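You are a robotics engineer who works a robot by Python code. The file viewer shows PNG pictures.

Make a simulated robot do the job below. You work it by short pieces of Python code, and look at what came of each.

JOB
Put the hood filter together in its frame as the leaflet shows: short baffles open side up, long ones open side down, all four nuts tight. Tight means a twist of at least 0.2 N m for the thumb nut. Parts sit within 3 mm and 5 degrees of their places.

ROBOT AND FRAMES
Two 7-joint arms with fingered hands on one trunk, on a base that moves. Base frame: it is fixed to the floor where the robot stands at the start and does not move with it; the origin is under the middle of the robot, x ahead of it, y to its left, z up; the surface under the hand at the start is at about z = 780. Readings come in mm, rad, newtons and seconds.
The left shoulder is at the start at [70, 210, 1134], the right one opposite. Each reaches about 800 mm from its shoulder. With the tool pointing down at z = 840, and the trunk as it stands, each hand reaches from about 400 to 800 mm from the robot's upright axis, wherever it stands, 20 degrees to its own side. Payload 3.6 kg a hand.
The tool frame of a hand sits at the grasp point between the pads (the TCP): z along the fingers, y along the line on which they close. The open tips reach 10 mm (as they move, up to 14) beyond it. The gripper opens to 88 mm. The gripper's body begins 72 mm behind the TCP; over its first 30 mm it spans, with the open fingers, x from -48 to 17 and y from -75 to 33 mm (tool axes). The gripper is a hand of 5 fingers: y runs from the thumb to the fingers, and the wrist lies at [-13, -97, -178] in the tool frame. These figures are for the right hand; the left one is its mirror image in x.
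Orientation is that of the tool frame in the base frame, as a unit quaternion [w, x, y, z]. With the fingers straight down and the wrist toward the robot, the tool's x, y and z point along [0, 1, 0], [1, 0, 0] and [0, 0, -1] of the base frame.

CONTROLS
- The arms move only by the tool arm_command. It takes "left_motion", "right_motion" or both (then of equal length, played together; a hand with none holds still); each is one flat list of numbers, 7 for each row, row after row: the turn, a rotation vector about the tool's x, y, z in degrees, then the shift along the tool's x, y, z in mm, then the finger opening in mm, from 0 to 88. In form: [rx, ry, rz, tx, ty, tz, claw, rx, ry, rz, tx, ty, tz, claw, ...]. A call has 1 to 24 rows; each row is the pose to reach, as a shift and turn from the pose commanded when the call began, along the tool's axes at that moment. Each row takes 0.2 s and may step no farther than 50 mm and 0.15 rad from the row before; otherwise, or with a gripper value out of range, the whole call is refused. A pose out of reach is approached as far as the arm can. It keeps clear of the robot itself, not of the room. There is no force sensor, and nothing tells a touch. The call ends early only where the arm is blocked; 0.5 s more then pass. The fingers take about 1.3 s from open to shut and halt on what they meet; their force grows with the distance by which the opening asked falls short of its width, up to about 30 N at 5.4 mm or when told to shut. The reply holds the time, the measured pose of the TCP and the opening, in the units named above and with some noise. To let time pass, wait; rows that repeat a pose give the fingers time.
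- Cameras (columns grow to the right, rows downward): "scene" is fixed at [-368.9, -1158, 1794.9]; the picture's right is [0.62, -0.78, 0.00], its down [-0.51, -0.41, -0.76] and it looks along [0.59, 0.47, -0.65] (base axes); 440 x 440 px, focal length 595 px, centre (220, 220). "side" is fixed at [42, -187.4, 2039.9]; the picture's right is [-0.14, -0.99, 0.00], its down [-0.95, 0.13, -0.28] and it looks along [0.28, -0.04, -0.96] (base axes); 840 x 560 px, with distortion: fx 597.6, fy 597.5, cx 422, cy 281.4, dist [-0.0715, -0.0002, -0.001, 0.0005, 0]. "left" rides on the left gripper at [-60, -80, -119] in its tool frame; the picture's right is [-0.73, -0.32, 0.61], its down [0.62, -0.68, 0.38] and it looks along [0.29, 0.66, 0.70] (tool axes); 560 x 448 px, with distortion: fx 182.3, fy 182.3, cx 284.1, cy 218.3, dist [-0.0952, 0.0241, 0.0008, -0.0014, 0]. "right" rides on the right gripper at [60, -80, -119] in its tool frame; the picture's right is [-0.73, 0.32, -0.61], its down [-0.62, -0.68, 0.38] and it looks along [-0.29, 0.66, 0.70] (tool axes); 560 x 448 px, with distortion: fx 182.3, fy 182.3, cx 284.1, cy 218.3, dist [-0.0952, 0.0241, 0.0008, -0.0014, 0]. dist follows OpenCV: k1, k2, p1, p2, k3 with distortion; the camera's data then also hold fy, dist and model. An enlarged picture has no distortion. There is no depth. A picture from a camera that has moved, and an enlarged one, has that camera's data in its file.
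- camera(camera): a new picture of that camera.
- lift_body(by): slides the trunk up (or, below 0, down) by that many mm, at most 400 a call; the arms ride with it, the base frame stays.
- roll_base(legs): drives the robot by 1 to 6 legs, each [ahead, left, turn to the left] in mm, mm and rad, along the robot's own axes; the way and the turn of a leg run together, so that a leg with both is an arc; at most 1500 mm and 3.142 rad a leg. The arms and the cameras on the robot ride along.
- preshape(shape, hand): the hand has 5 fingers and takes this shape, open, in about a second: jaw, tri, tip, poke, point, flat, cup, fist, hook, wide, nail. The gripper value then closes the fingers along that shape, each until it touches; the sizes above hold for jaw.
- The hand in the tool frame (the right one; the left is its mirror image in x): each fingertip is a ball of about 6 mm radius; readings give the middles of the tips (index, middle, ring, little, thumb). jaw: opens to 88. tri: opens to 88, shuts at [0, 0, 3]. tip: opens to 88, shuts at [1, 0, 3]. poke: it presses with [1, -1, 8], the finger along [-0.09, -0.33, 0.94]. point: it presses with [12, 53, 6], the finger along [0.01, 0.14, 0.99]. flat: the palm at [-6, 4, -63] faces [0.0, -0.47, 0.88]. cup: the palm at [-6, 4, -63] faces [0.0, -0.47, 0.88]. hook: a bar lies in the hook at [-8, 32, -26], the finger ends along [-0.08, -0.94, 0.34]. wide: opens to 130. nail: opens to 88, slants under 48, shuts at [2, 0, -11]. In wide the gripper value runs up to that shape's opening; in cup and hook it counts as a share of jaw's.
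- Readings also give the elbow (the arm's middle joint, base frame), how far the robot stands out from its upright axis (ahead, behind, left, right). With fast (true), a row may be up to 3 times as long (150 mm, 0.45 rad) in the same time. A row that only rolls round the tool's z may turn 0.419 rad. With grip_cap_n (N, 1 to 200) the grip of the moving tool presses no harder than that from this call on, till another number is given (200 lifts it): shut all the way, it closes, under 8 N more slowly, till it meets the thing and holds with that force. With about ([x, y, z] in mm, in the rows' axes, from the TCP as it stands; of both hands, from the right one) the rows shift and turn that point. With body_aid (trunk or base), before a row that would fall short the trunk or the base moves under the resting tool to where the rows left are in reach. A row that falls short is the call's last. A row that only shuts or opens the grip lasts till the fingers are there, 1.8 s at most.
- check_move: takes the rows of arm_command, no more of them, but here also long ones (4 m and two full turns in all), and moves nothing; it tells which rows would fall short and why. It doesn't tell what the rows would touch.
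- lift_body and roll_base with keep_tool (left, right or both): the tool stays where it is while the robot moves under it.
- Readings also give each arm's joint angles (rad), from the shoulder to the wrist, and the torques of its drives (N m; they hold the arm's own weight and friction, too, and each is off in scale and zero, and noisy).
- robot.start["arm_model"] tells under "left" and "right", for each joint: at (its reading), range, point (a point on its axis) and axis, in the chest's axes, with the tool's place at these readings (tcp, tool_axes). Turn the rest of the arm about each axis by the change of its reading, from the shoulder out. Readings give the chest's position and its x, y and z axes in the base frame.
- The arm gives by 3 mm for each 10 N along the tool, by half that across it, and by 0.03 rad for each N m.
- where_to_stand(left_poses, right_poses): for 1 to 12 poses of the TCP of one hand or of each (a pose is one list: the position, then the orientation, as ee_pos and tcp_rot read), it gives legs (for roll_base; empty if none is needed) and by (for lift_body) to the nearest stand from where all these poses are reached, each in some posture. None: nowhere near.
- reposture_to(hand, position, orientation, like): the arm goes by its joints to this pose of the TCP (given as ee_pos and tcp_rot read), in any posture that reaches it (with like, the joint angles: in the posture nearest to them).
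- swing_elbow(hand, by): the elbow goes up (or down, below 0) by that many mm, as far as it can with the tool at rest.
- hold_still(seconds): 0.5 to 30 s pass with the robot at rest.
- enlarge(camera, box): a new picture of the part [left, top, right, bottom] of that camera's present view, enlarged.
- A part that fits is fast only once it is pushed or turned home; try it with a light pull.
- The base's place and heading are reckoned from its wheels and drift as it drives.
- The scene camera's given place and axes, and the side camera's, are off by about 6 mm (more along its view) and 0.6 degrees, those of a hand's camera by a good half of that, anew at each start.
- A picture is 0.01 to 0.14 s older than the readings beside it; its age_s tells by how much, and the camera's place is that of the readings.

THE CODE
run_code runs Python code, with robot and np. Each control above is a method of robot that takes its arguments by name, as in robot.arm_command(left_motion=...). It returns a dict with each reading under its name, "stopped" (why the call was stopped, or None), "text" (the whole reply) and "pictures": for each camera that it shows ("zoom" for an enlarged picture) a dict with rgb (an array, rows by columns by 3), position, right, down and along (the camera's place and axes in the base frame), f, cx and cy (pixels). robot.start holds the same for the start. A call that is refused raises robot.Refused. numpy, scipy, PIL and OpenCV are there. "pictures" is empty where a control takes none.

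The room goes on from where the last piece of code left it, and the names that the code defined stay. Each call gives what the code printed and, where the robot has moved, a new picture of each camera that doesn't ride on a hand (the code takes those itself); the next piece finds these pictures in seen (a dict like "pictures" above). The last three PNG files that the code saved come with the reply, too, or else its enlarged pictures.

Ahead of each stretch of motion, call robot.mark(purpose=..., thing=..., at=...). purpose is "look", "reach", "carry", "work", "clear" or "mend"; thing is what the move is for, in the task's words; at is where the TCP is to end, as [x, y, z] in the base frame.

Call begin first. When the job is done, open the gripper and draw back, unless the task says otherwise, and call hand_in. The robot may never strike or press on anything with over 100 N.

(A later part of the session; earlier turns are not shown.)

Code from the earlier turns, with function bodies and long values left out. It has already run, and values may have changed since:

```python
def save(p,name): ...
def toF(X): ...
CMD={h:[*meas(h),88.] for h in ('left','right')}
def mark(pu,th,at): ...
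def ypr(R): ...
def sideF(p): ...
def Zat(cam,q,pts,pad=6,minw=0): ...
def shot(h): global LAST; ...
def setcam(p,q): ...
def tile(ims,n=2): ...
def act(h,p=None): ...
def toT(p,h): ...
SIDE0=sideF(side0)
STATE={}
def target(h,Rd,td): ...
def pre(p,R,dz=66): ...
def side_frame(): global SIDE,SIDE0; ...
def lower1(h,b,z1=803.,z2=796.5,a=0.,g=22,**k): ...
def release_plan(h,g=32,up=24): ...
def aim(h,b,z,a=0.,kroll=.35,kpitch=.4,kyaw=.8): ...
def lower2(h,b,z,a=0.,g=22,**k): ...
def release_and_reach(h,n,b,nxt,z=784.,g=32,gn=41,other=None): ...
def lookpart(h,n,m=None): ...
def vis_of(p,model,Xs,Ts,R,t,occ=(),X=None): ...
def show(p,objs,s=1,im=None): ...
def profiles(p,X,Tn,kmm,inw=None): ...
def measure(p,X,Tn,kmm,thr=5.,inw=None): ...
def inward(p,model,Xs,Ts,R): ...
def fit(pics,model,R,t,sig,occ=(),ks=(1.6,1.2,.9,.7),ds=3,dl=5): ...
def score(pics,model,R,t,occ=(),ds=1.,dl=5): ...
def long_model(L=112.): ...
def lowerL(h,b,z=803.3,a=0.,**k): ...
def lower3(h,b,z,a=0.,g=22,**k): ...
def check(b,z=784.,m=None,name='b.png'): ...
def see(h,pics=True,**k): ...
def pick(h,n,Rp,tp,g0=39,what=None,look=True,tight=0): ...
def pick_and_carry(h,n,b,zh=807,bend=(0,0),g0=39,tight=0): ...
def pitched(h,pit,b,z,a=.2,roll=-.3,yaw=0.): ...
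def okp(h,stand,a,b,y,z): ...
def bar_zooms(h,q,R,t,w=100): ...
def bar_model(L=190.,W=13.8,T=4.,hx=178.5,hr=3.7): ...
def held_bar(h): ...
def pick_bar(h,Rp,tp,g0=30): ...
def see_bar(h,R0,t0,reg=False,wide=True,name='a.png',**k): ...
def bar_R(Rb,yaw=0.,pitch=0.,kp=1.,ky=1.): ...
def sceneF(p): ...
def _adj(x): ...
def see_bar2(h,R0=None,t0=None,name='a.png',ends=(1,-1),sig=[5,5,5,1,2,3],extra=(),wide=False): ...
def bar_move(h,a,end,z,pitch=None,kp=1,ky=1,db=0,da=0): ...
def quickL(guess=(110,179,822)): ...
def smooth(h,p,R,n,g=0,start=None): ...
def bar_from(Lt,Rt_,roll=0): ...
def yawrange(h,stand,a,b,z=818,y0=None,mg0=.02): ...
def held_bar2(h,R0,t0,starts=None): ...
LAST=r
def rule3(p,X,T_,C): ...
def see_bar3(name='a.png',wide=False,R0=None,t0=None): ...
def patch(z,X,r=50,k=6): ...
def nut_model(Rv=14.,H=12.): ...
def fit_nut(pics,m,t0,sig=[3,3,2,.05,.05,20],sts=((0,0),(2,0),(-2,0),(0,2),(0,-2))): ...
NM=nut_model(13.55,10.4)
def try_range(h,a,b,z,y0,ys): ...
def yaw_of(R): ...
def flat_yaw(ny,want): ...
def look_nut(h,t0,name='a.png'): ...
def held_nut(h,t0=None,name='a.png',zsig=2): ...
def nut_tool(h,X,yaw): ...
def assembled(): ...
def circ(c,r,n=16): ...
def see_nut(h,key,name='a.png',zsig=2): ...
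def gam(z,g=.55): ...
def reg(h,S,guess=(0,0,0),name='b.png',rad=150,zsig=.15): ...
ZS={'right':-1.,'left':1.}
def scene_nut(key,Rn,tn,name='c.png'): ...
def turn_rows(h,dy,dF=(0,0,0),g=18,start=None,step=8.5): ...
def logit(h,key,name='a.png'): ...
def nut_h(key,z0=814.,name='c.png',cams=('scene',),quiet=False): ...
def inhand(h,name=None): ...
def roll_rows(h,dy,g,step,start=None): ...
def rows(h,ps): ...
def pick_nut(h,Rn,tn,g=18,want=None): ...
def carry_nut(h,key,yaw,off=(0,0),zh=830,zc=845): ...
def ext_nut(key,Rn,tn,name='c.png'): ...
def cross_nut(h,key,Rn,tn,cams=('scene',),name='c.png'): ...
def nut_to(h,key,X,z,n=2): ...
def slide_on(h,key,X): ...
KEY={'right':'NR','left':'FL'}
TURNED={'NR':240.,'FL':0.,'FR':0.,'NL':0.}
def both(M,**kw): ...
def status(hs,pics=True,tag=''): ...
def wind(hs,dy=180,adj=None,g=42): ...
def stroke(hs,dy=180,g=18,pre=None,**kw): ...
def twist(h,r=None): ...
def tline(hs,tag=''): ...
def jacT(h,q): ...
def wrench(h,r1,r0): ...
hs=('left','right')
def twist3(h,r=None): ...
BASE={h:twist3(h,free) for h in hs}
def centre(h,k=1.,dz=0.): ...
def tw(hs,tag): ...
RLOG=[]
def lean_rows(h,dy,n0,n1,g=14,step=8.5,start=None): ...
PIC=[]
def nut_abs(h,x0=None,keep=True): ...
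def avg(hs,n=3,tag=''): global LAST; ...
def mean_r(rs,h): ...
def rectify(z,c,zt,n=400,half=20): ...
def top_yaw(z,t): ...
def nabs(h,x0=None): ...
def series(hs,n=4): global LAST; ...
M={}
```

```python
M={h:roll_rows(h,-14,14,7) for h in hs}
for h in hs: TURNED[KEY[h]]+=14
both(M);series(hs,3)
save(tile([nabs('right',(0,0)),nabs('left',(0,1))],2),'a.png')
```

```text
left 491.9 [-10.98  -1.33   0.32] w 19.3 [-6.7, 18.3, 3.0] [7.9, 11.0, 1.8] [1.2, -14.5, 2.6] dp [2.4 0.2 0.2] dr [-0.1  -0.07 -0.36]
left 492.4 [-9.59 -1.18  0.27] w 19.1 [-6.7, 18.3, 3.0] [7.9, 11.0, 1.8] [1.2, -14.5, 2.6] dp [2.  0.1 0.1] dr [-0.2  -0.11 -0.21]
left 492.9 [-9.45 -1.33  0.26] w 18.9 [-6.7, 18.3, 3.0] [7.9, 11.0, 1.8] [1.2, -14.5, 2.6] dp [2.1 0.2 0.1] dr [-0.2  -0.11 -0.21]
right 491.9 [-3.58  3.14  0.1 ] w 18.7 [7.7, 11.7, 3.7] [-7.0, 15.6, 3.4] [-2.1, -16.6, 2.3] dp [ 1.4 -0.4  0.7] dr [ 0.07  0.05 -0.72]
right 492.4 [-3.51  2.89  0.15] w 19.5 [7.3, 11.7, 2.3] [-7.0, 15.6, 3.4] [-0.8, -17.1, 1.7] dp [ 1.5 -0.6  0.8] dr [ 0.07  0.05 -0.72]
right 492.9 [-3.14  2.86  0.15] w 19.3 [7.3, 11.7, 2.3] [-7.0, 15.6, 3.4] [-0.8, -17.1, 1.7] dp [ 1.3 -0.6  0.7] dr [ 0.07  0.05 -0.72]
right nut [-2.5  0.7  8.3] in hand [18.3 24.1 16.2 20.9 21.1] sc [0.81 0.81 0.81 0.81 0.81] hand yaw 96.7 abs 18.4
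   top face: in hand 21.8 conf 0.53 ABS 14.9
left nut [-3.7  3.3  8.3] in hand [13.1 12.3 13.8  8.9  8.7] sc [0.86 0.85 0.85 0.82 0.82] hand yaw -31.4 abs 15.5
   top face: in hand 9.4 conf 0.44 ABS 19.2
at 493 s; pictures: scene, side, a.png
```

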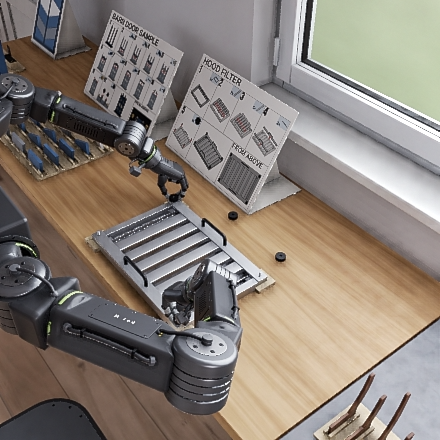

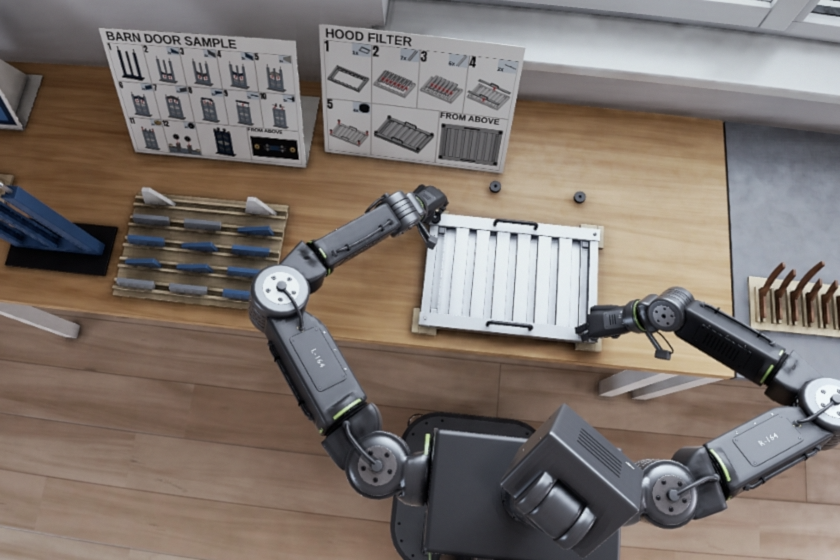

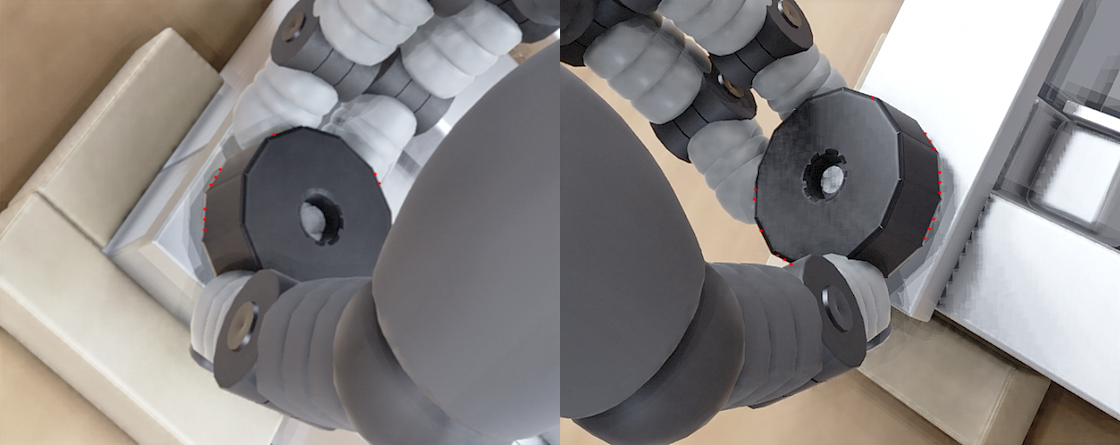

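```python
h='right';both({h:roll_rows(h,-11,14,6)});TURNED['NR']+=11
series(hs,3)
save(tile([nabs('right',(-2,0))],1),'a.png')
```

```text
left 493.9 [-11.23  -1.78   0.28] w 18.6 [-6.7, 18.3, 3.0] [7.9, 11.0, 1.8] [1.2, -14.5, 2.6] dp [ 2.6 -0.1  0.1] dr [-0.2  -0.11 -0.21]
left 494.4 [-10.59  -1.64   0.27] w 18.3 [-6.7, 18.3, 3.0] [7.9, 11.0, 1.8] [-0.1, -13.7, 2.3] dp [ 1.4 -0.7  1.1] dr [-0.16 -0.22 -0.21]
left 495.0 [-10.4   -1.69   0.24] w 18.3 [-6.7, 18.3, 3.0] [7.9, 11.0, 1.8] [-0.1, -13.7, 2.3] dp [ 1.4 -0.7  1.1] dr [-0.16 -0.22 -0.21]
right 493.9 [-6.26  1.72  0.14] w 18.9 [6.9, 9.5, 1.2] [-7.0, 15.6, 3.4] [6.6, -13.2, 2.4] dp [0.4 1.9 0.6] dr [-0.02  0.15 -0.3 ]
right 494.4 [-7.31  1.45  0.11] w 18.9 [6.3, 10.0, 2.0] [-7.6, 16.7, 2.9] [5.6, -13.3, 2.4] dp [1.  2.1 0.6] dr [-0.13  0.17 -0.3 ]
right 495.0 [-7.56  1.61  0.09] w 18.8 [6.3, 10.0, 2.0] [-7.6, 16.7, 2.9] [3.7, -14.0, 1.7] dp [2.9 0.2 0.7] dr [ 0.    0.26 -0.07]
right nut [-6.1  0.3  8.3] in hand [ 7.5  7.1 11.  15.2  1. ] sc [0.76 0.76 0.7  0.57 0.55] hand yaw 85.3 abs 17.8
   top face: in hand 10.5 conf 0.43 ABS 14.8
at 495 s; pictures: scene, side, a.png
```

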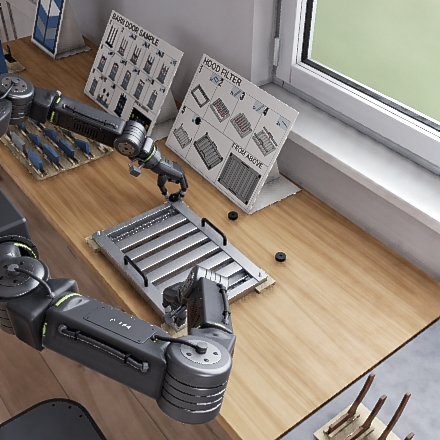

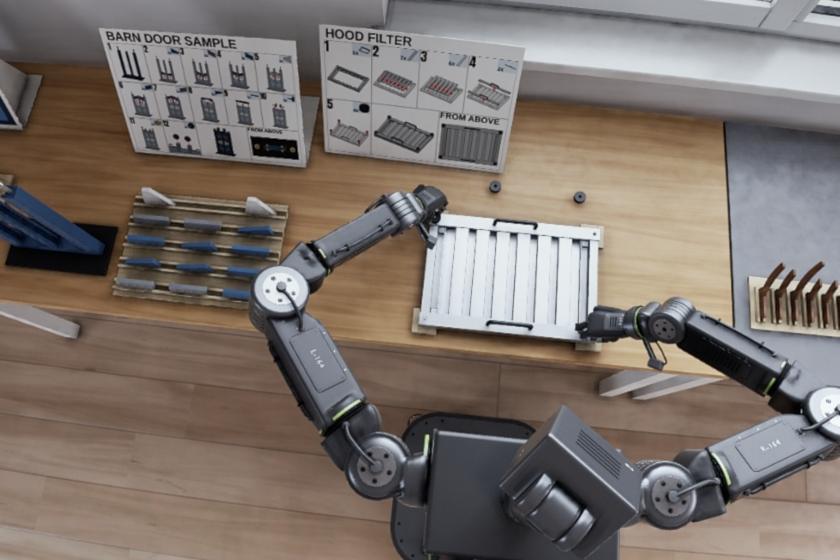

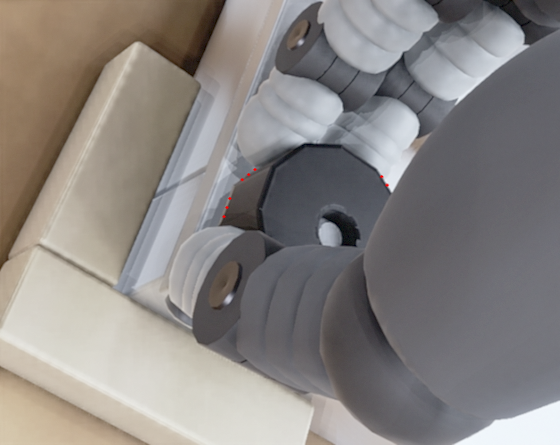

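```python
h='right';both({h:lean_rows(h,-10,(-6,0),(-2.5,0),step=5)});TURNED['NR']+=10
series(hs,3)
save(tile([nabs('right',(-4,0))],1),'a.png')
```

```text
left 496.1 [-11.76  -2.35   0.2 ] w 18.3 [-8.4, 18.6, 3.0] [7.9, 11.9, 2.0] [-0.1, -13.7, 2.3] dp [ 1.9 -0.7  1.1] dr [-0.25 -0.   -0.32]
left 496.6 [-11.74  -2.79   0.21] w 18.9 [-7.8, 17.2, 3.0] [6.7, 10.7, 2.1] [-0.1, -13.7, 2.3] dp [ 1.9 -0.6  1.2] dr [-0.25 -0.   -0.32]
left 497.1 [-13.19  -3.6    0.29] w 18.5 [-7.8, 17.2, 3.0] [6.7, 10.7, 2.1] [-0.1, -13.7, 2.3] dp [ 3.2 -0.7 -0. ] dr [-0.25 -0.   -0.32]
right 496.1 [-10.89   3.39  -0.05] w 19.0 [7.6, 10.2, 1.4] [-7.6, 16.7, 2.9] [2.1, -15.3, 1.9] dp [ 5.3 -0.1 -1.6] dr [ 0.3   0.4  -0.22]
right 496.6 [-10.49   2.4    0.04] w 19.0 [6.7, 12.1, 1.3] [-7.6, 16.7, 2.9] [2.1, -15.3, 1.9] dp [ 3.9  1.  -0.9] dr [ 0.3   0.4  -0.11]
right 497.1 [-9.93  2.35 -0.01] w 19.0 [6.7, 12.1, 1.3] [-8.1, 15.1, 3.5] [2.6, -15.9, 2.4] dp [ 3.6  1.1 -1. ] dr [0.27 0.29 0.  ]
right nut [-4.2 -0.1  8.3] in hand [0.7 0.6 3.  3.  1. ] sc [0.81 0.81 0.81 0.81 0.81] hand yaw 75.1 abs 14.4
   top face: in hand 29.9 conf 0.59 ABS 15.2
at 497 s; pictures: scene, side, a.png
```

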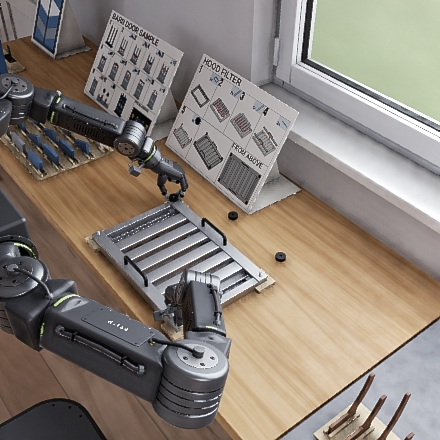

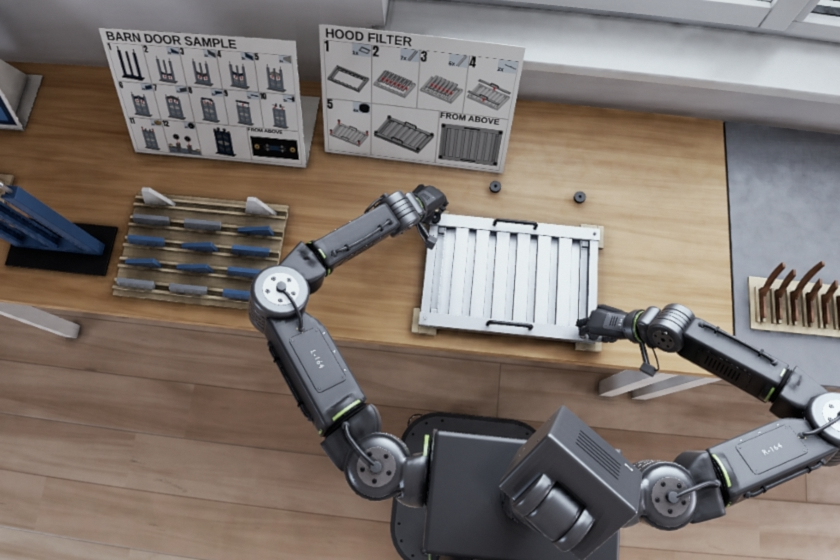

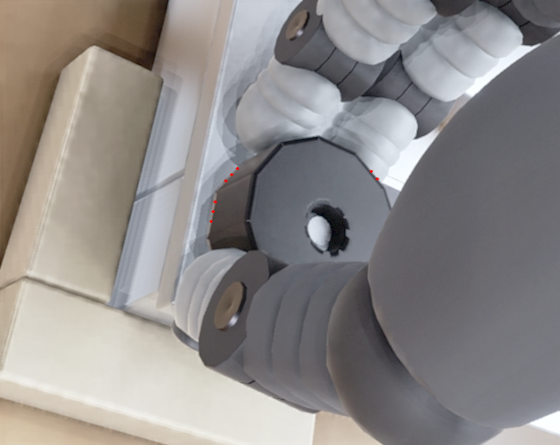

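```python
ims=[]
for h in hs:
    for i in range(2):
        q=toT(shot(h),h);z=setcam(Zat(h,q,[[0,3,4]]),q);ims.append(gam(z)['rgb'])
save(tile(ims,2),'a.png')
nut_h('NR',811,name='b.png',cams=('scene','side'));nut_h('FL',811,name='c.png',cams=('scene','side'))
for h in hs: print(h,toF(act(h)[0]),toF(CMD[h][0]))
```

```text
NR height [-114.3   -178.498  808.585] yaw 1.4 [0.248 0.246 0.228 0.223] [808.585 808.095 808.67  808.507] 28 0.16
FL height [114.296 178.501 810.906] yaw 12.7 [0.615 0.603 0.599 0.597] [810.906 810.908 810.904 810.905] 49 0.16
left [117.144 183.4   819.295] [114.346 178.091 819.877]
right [-115.64  -178.732  817.149] [-113.532 -181.812  817.068]
at 497 s; pictures: a.png, b.png, c.png
```

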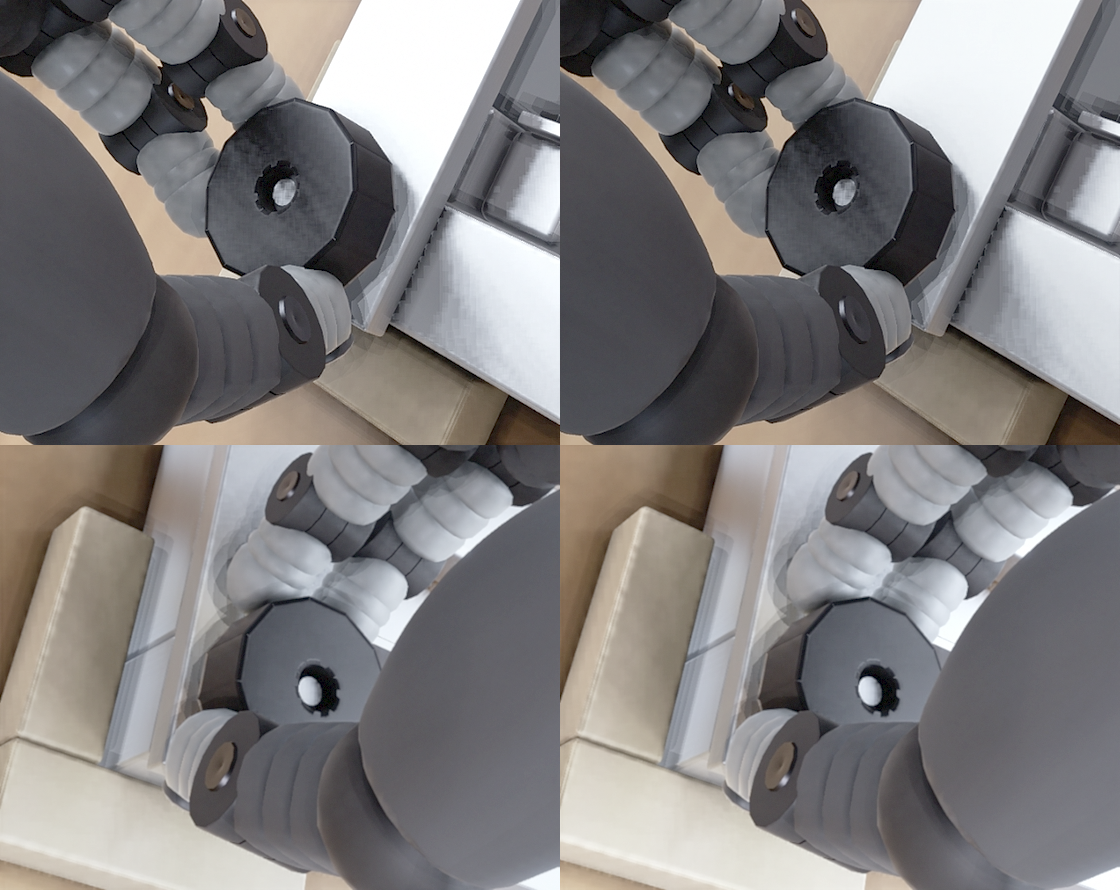

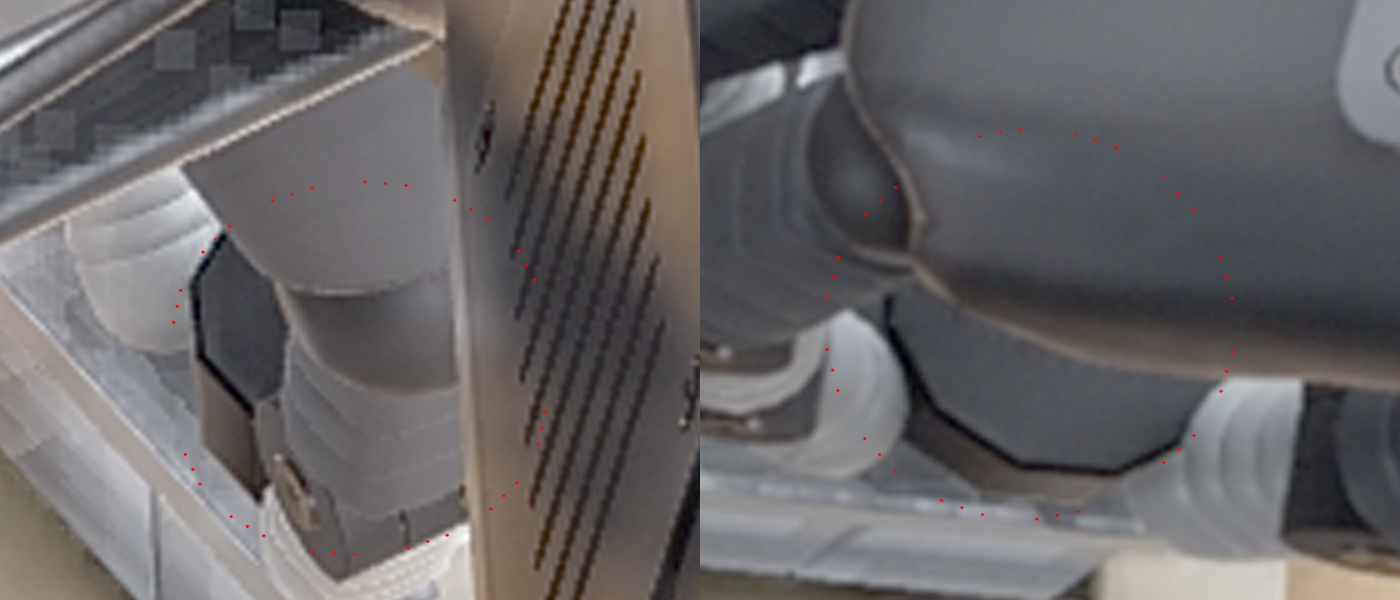

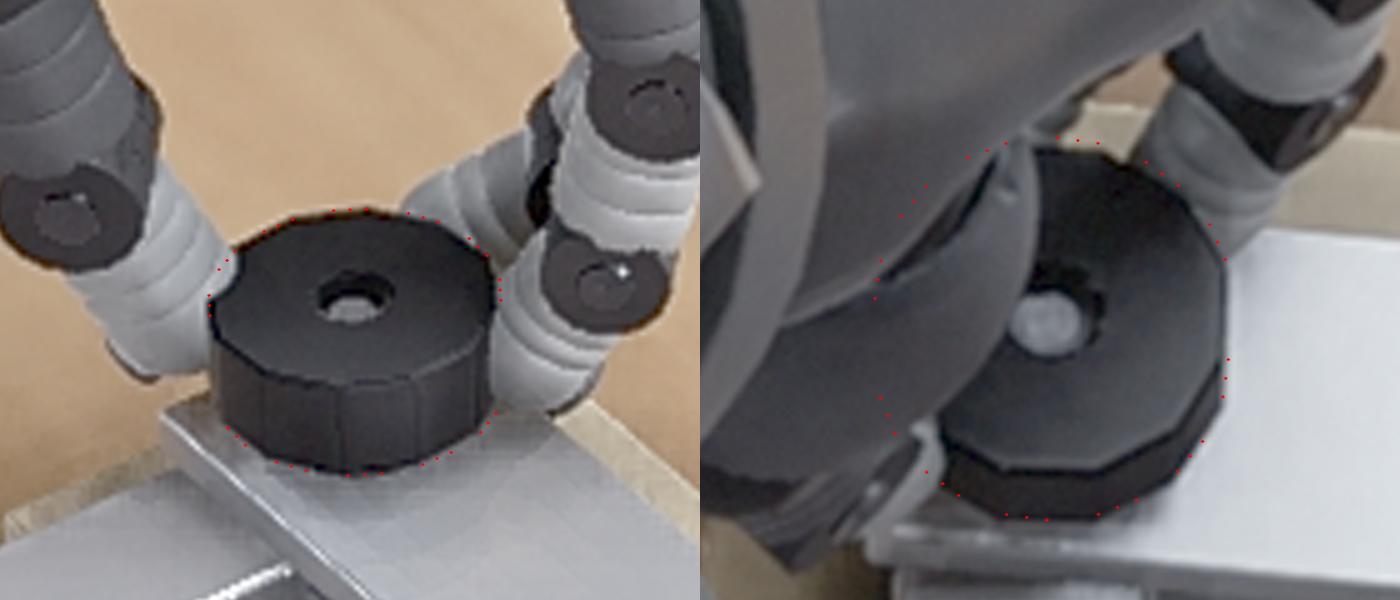

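```python
h='right';p0,R0,_=CMD[h];p1=p0+R0@[1.5,0,0]+[0,0,1.]
both({h:[(p0,R0,42),(p1,R0,42)]+roll_rows(h,105,42,21,start=(p1,R0,42))});series((h,),2)
save(nabs('right',(0,0)),'a.png');print(toF(act(h)[0]))
```

```text
right 500.9 [-0.33 -0.02  0.02] w 42.1 [7.9, 26.6, 3.7] [-7.3, 27.3, 3.1] [0.4, -28.6, 2.3] dp [-0.6 -0.6  0.8] dr [0.14 0.12 0.05]
right 501.4 [-0.32  0.12  0.01] w 42.1 [7.9, 26.6, 3.7] [-7.3, 27.3, 3.1] [0.4, -28.6, 2.3] dp [-0.3 -0.6  0.9] dr [0.14 0.12 0.05]
right nut [2.1 1.  8.3] in hand [13.3 14.3 17.  14.4 14.4] sc [0.78 0.77 0.77 0.77 0.77] hand yaw -179.8 abs 16.9
   top face: in hand 14.9 conf 0.67 ABS 15.3
[-113.359 -180.698  818.08 ]
at 505 s; pictures: scene, side, a.png
```

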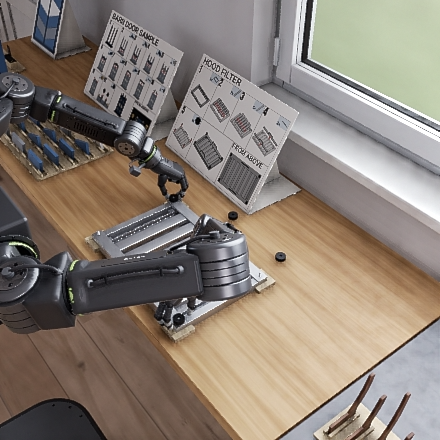

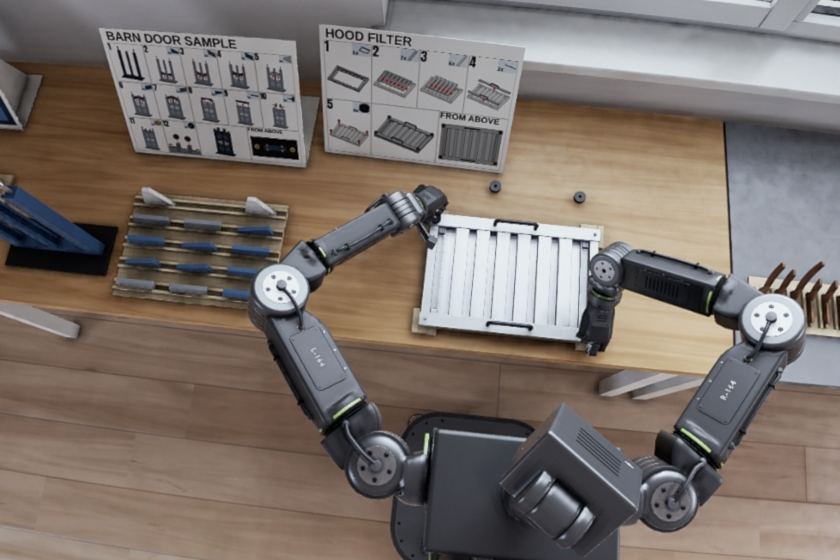

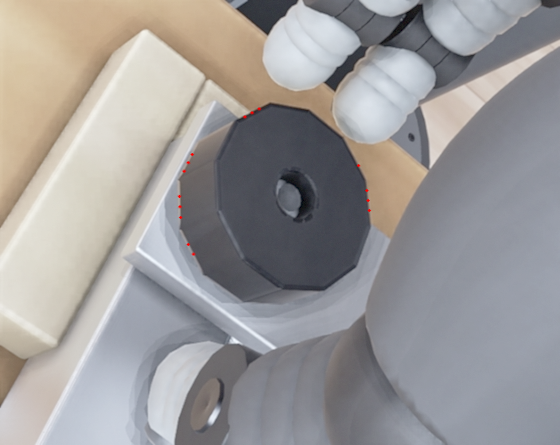

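```python
h='right';p0,R0,_=CMD[h];p1=p0+R0@[2.4,1.,2.]
both({h:[(p1,R0,42),(p1,R0,14)]+roll_rows(h,-30,14,15,start=(p1,R0,14))},grip_cap_n=14);TURNED['NR']+=30
series(hs,3)
save(nabs('right',(0,0)),'a.png');print(toF(act(h)[0]))
```

```text
left 508.8 [-7.75 -1.33  0.1 ] w 16.5 [-7.7, 17.0, 3.3] [8.2, 12.4, 2.4] [0.3, -14.9, 2.1] dp [1.5 1.4 1.5] dr [-0.35 -0.05 -0.21]
left 509.3 [-8.35 -1.15  0.15] w 16.5 [-7.7, 17.0, 3.3] [8.2, 12.4, 2.4] [0.3, -14.9, 2.1] dp [1.5 1.5 1.5] dr [-0.35 -0.05 -0.21]
left 509.8 [-8.48 -1.19  0.15] w 16.5 [-7.7, 17.0, 3.3] [8.2, 12.4, 2.4] [0.3, -14.9, 2.1] dp [1.5 1.5 1.5] dr [-0.2  -0.11 -0.21]
right 508.8 [-7.72 -1.4   0.18] w 19.2 [6.8, 12.1, 3.1] [-6.0, 19.1, 3.6] [-0.9, -17.4, 2.3] dp [ 2.5  0.7 -0.9] dr [-0.11  0.28 -0.12]
right 509.3 [-7.8  -1.8   0.23] w 19.1 [8.2, 11.8, 2.3] [-6.0, 19.1, 3.6] [-0.9, -17.4, 2.3] dp [ 2.5  0.7 -0.8] dr [-0.21  0.24 -0.01]
right 509.8 [-7.65 -1.42  0.24] w 20.1 [8.2, 11.8, 2.3] [-5.2, 19.9, 3.7] [0.1, -16.1, 2.2] dp [ 2.8  0.5 -0.8] dr [-0.21  0.24 -0.12]
right nut [-4.   1.4  8.3] in hand [18.1 22.1 12.2 12.3 12.2] sc [0.8  0.78 0.74 0.65 0.64] hand yaw 150.4 abs 12.4
   top face: in hand 15.6 conf 0.53 ABS 14.9
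[-115.167 -185.089  816.648]
at 510 s; pictures: scene, side, a.png
```

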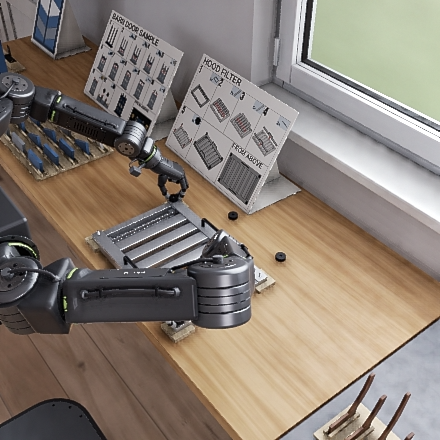

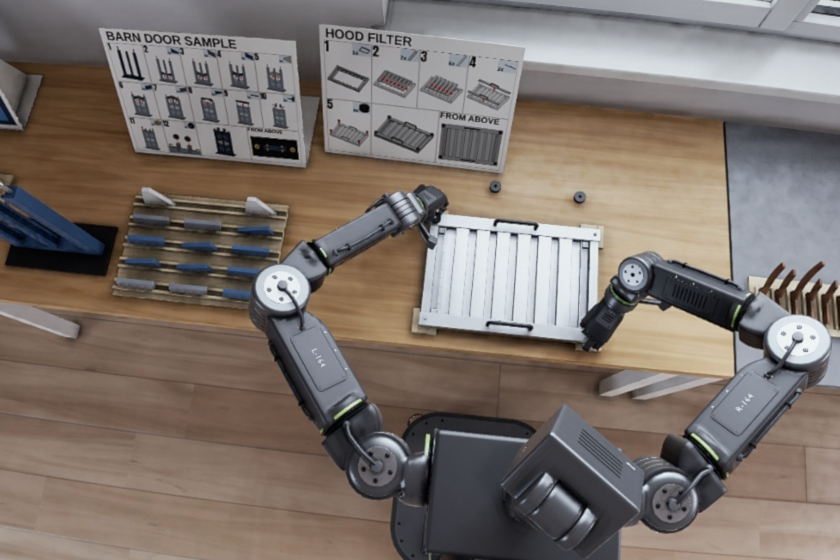

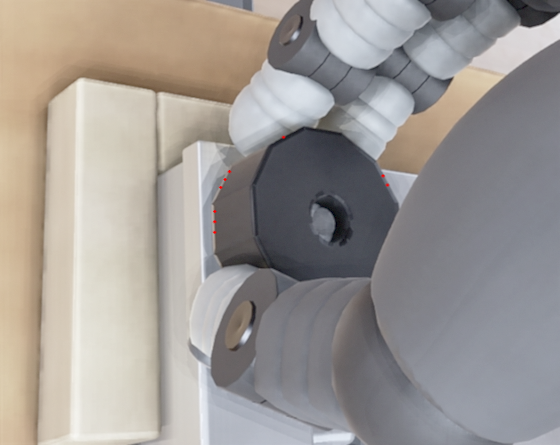

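```python
h='right';both({h:lean_rows(h,-10,(-2,0),(-1,0),step=10)});TURNED['NR']+=10
series(hs,3)
save(nabs('right',(-3,0)),'a.png')
```

```text
left 510.6 [-11.12  -3.07   0.2 ] w 15.2 [-7.4, 13.9, 2.9] [8.4, 10.6, 1.1] [-0.8, -14.4, 1.3] dp [1.6 1.9 1.8] dr [-0.35 -0.05 -0.07]
left 511.2 [-10.63  -2.78   0.14] w 15.1 [-7.7, 14.7, 2.8] [7.7, 11.5, 3.1] [-0.8, -14.4, 1.3] dp [1.9 1.8 1.6] dr [-0.35 -0.05 -0.07]
left 511.7 [-9.89 -2.71  0.1 ] w 15.1 [-6.8, 15.5, 3.7] [7.7, 12.6, 3.0] [-0.8, -14.4, 1.3] dp [1.9 1.8 1.5] dr [-0.35 -0.05 -0.07]
right 510.6 [-9.75 -1.46  0.25] w 20.3 [6.2, 9.2, 1.8] [-5.0, 22.2, 4.3] [-1.8, -14.6, 1.6] dp [ 3.5 -0.1 -0.7] dr [ 0.23  0.49 -0.69]
right 511.2 [-8.38 -1.33  0.25] w 20.3 [6.2, 9.2, 1.8] [-5.0, 22.2, 4.3] [-1.8, -14.6, 1.6] dp [ 2.9 -0.2 -0.8] dr [ 0.26  0.38 -0.58]
right 511.7 [-7.8  -1.11  0.23] w 20.3 [6.1, 8.5, 2.0] [-5.0, 22.2, 4.3] [-1.8, -14.6, 1.6] dp [ 2.8 -0.1 -0.8] dr [ 0.26  0.38 -0.58]
right nut [-5.1  1.2  8.3] in hand [20.   1.6  1.8  2.1 22.1] sc [0.78 0.77 0.77 0.77 0.76] hand yaw 140.8 abs 0.8
   top face: in hand 6.0 conf 0.52 ABS 14.8
at 512 s; pictures: scene, side, a.png
```

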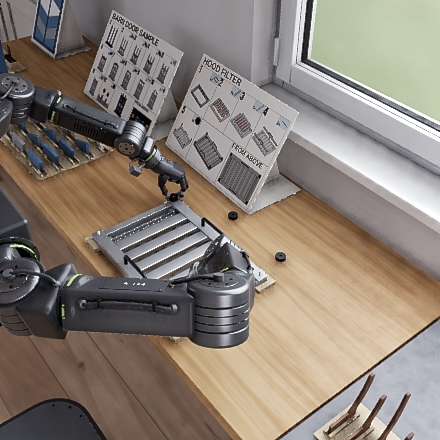

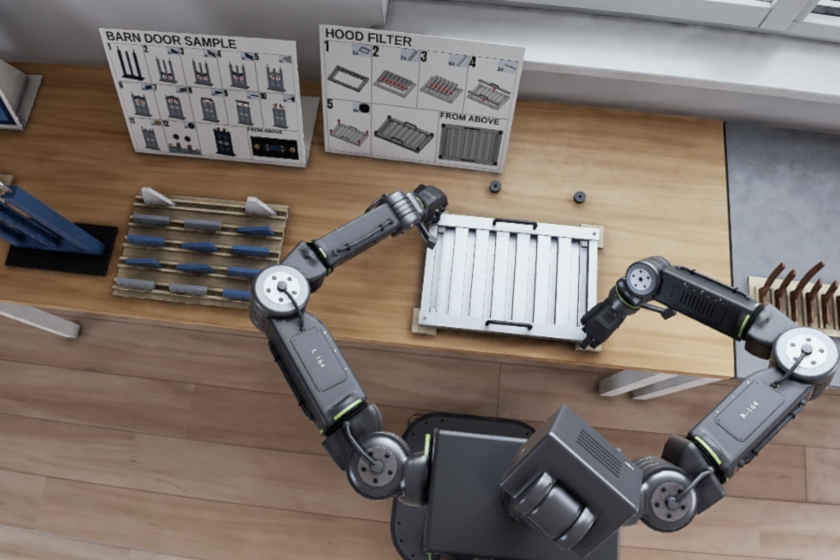

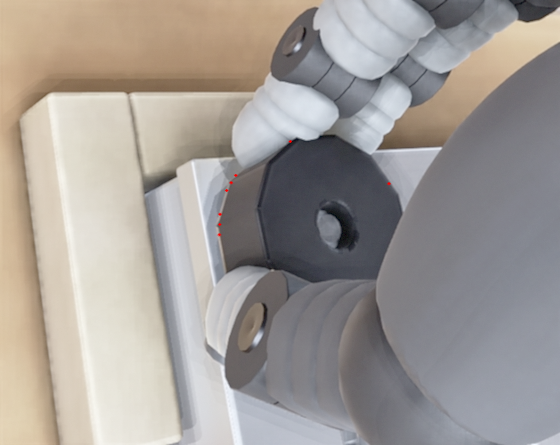

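```python
h='right';ps=lean_rows(h,-8,(-1,0),(1,0),step=8);p,R,g=ps[-1];ps=[(p+[0,0,1.8],R,g)];ps+=roll_rows(h,-44,14,22,start=ps[-1])
both({h:ps},grip_cap_n=18);TURNED['NR']+=52
series(hs,3)
save(nabs('right',(-3,0)),'a.png')
```

```text
left 512.9 [-8.24 -4.38  0.13] w 15.6 [-7.2, 15.0, 2.7] [8.0, 12.9, 3.8] [-0.3, -12.0, 2.0] dp [-0.1 -1.5  0.5] dr [-0.5   0.02 -0.07]
left 513.4 [-6.62 -2.94  0.1 ] w 13.4 [-8.2, 14.7, 2.9] [8.0, 12.9, 3.8] [-0.3, -12.0, 2.0] dp [-0.3 -1.2  0.3] dr [-0.39  0.06 -0.07]
left 513.9 [-5.42 -2.67  0.13] w 14.0 [-6.7, 15.5, 4.5] [8.0, 12.9, 3.8] [-0.3, -12.0, 2.0] dp [-0.4 -1.3  0.3] dr [-0.5   0.02 -0.07]
right 512.9 [-32.43   5.6    0.37] w 10.8 [6.2, 5.6, 2.4] [-2.6, 16.8, 5.2] [0.6, -0.3, -2.5] dp [16.6  0.5  0.8] dr [ 0.31  1.73 -1.34]
right 513.4 [-32.23   5.95   0.43] w 13.2 [6.9, 12.0, 2.8] [-0.5, 18.5, 5.6] [0.0, -13.7, 3.4] dp [15.5 -1.8  0.2] dr [ 0.31  1.73 -1.23]
right 513.9 [-32.05   4.47   0.44] w 13.1 [6.9, 12.0, 2.8] [-1.8, 17.6, 4.1] [0.0, -13.7, 3.4] dp [16.3 -0.4  0.6] dr [ 0.31  1.73 -1.23]
right nut [-5.4 -1.5  8.3] in hand [24.2 19.5 28.9 22.5 19. ] sc [0.41 0.4  0.4  0.37 0.36] hand yaw 89.5 abs 5.3
   top face: in hand 11.1 conf 0.29 ABS 18.4
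at 514 s; pictures: scene, side, a.png
```

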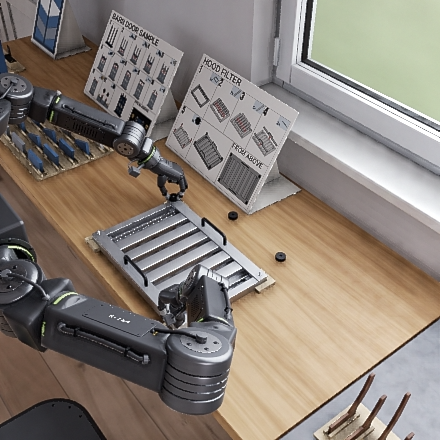

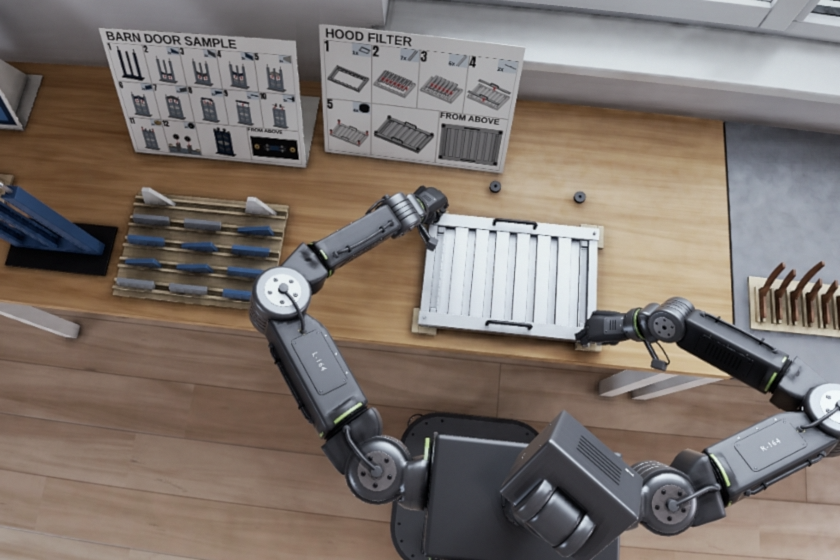

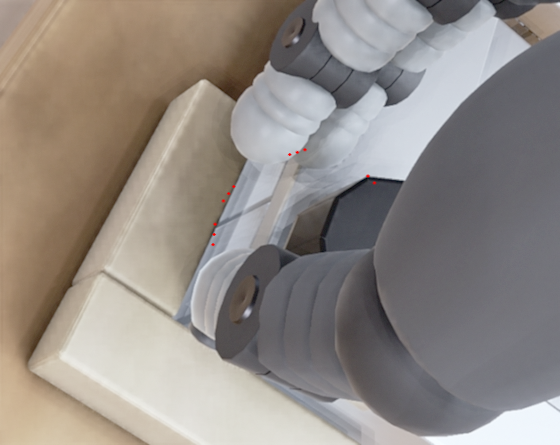

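```python
h='right';print(LAST.get('robot x, y, heading'),LAST.get('chest position'),LAST.get('chest axes'))
p0,R0,_=CMD[h];p1=p0+R0@[17,0,0]
mark('mend','thumb nut',p1)
pl,Rl,_=CMD['left']
both({h:[(p0+R0@[9,0,0],R0,14),(p1,R0,30),(p1+[0,0,3],R0,46)],'left':[(pl,Rl,25),(pl,Rl,42),(pl,Rl,42)]})
print(LAST.get('robot x, y, heading'),LAST.get('chest position'),LAST.get('chest axes'))
series(hs,1)
save(tile([nabs('right',(-16,0)),nabs('left',(0,0))],2),'a.png')
```

```text
[-88.5, -309.8, -0.245] [-87.6, -309.9, 1108.6] [[0.9709, -0.2394, 0.003], [0.2394, 0.9709, 0.0004], [-0.003, 0.0003, 1.0]]
[-88.5, -309.8, -0.243] [-82.4, -310.7, 1106.6] [[0.9709, -0.2393, -0.0027], [0.2393, 0.9709, 0.0003], [0.0026, -0.0009, 1.0]]
left 516.0 [-0.31 -0.28 -0.02] w 41.6 [-7.9, 27.0, 3.1] [7.6, 26.9, 3.8] [0.3, -27.3, 1.9] dp [-1.2 -0.4  0.4] dr [-0.31 -0.15 -0.07]
right 516.0 [ 0.18 -0.03  0.02] w 45.5 [7.2, 28.5, 2.9] [-7.3, 29.3, 2.6] [-0.7, -29.3, 1.7] dp [ 0.7  1.4 -0. ] dr [ 0.06 -0.09  0.03]
right nut [-16.8  -1.5   8.3] in hand [ 2.3  6.9  8.1 13.  12.1] sc [0.79 0.79 0.76 0.75 0.75] hand yaw 88.2 abs 26.0
   top face: in hand 15.4 conf 0.65 ABS 12.8
left nut [1.1 3.5 8.3] in hand [11.9  9.   5.5  0.2 27.1] sc [0.85 0.85 0.84 0.83 0.64] hand yaw -31.6 abs 16.5
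   top face: in hand 8.6 conf 0.55 ABS 19.8
at 516 s; pictures: scene, side, a.png
```

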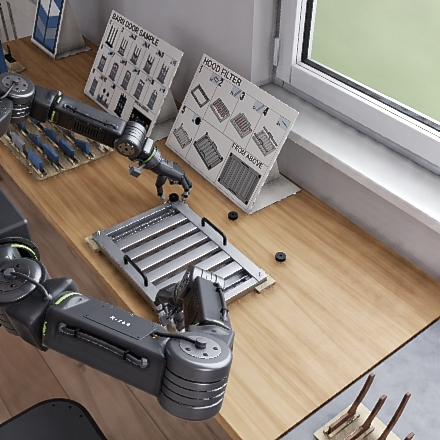

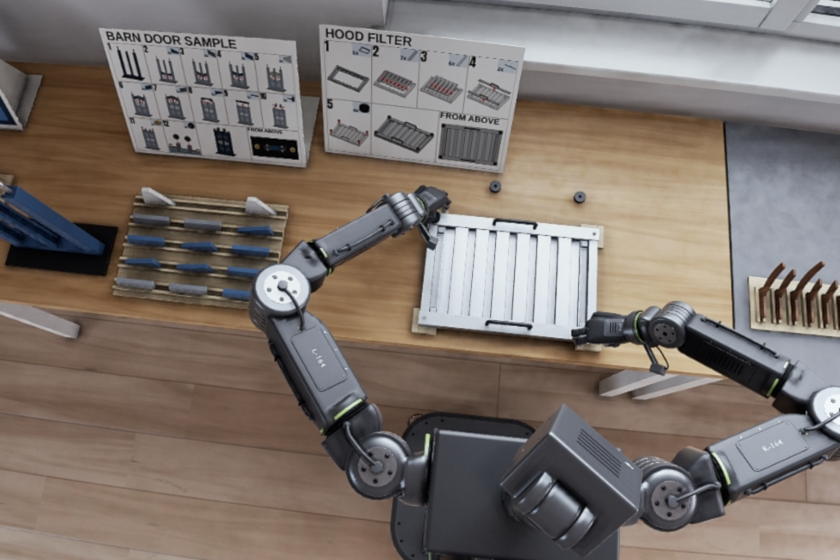

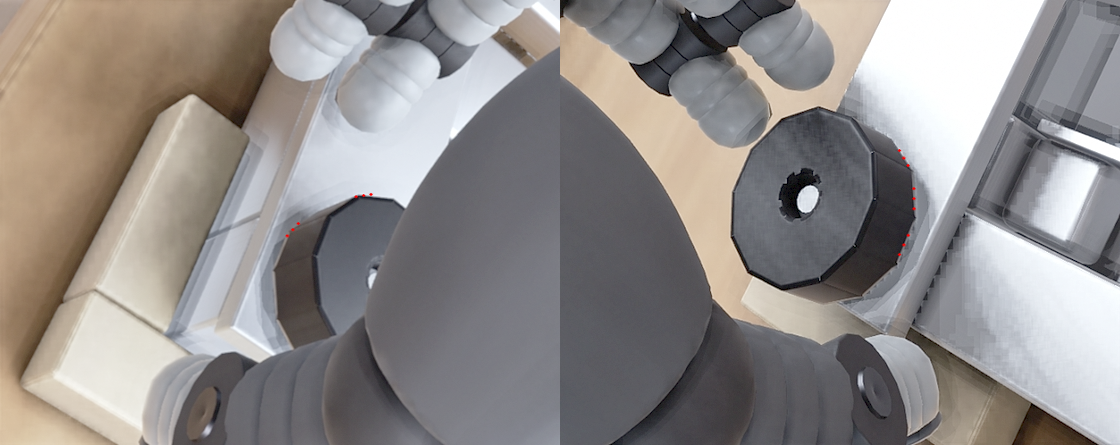

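```python
print(CMD['right'][0],yaw_of(CMD['right'][1]),yaw_of(CMD['left'][1]))
yr,yl=yaw_of(CMD['right'][1]),yaw_of(CMD['left'][1])
print('R n3');try_range('right',209.3,-146.8,792.5,yr,[30,45,60,75])
print('R FR');try_range('right',114.3,-178.5,822,yr,[60,75,90,100,110]);try_range('right',114.3,-178.5,822,yr,[60,0,-30,-60,-70,-80,-90,-100])
print('L n2');try_range('left',214.7,48.4,792.5,yl,[-45,-55,-60,-70,-80])
print('L NL');try_range('left',-114.3,178.5,822,yl,[-70,-60,-50,-40,-30,-20]);try_range('left',-114.3,178.5,822,yl,[-70,-120,-180,-220,-230,-240,-250,-260])
zs=[sideF(Zat('side',SIDE0,[np.array([212,48,785.]),np.array([209,-147,785.])]))]
for t0 in ([209.3,-146.8,783],[214.7,48.4,783]):
    z=sideF(Zat('side',SIDE0,[np.array(t0)+[0,0,5]]));o=fit_nut([z],NM,t0);print(o[0][2],ypr(o[0][1])[0]%30,o[0][0])
print(STATE['left'].keys(),STATE['left']['shift'],STATE['right']['shift'],ZS)
```

```text
[ 217.193 -570.93   820.872] 88.20043410542877 -31.747719949793847
R n3
right hand would fall short: row 4 (row 4: the arm is stretched; short by 2.0 mm and 0.279 rad; no clear posture reaches the last pose from here; it does with the base 100.0 mm ahead and 0.0 to the left; it does with the tool turned by [-0.244, -0.454, 0.0] rad about the base axes; with body_aid the robot looks for a place from which the rows are in reach)
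right fingertips at the last pose, as now bent (base frame): 
R FR
every row is in reach
right fingertips at the last pose, as now bent (base frame): [[447.0, -600.0, 820.0], [461.0, -597.0, 820.0], [479.0, -631.0, 869.0], [488.0, -631.0, 875.0], [461.0, -657.0, 821.0]]
right hand would fall short: row 8 (row 8: joint 3, 6 at its end (1 is at the shoulder); short by 2.0 mm and 0.052 rad; the last pose is in reach with the trunk moved by 50.0 mm; with body_aid the robot looks for a place from which the rows are in reach)
right fingertips at the last pose, as now bent (base frame): [[453.0, -655.0, 820.0], [439.0, -651.0, 820.0], [440.0, -613.0, 869.0], [433.0, -609.0, 875.0], [470.0,
L n2
left hand would fall short: row 3, 4, 5 (row 3: the arm is stretched; short by 2.0 mm and 0.122 rad; no clear posture reaches the last pose from here; it does with the base 100.0 mm ahead and 0.0 to the left; with body_aid the robot looks for a place from which the rows are in reach)
left fingertips at the last pose, as now bent (base frame): [[598.0, -458.0, 788.0], [614.0, -459.0, 787.0], [629.0, -427.0, 838.0], [6
L NL
every row is in reach
left fingertips at the last pose, as now bent (base frame): [[338.0, -248.0, 818.0], [347.0, -235.0, 817.0], [327.0, -205.0, 868.0], [331.0, -196.0, 873.0], [298.0, -211.0, 819.0]]
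every row is in reach
left fingertips at the last pose, as now bent (base frame): [[330.0, -200.0, 818.0], [314.0, -199.0, 817.0], [299.0, -231.0, 868.0], [289.0, -231.0, 873.0], [318.0, -253.0, 819.0]]
[ 209.563 -146.929  783.319] 3.463800663251223 0.7453519185384114
[214.887  48.249 783.466] 5.420237934245597 0.725538953145345
dict_keys(['P', 'R', 'q', 'zs', 'shift', 'Rb', 'tb']) [-3.015 -1.362 -0.253] [ 3.279 -3.741 -1.01 ] {'right': -1.0, 'left': -0.3}
at 516 s; pictures: scene, side, 2416_zoom.png, 2417_zoom.png, 2418_zoom.png
```

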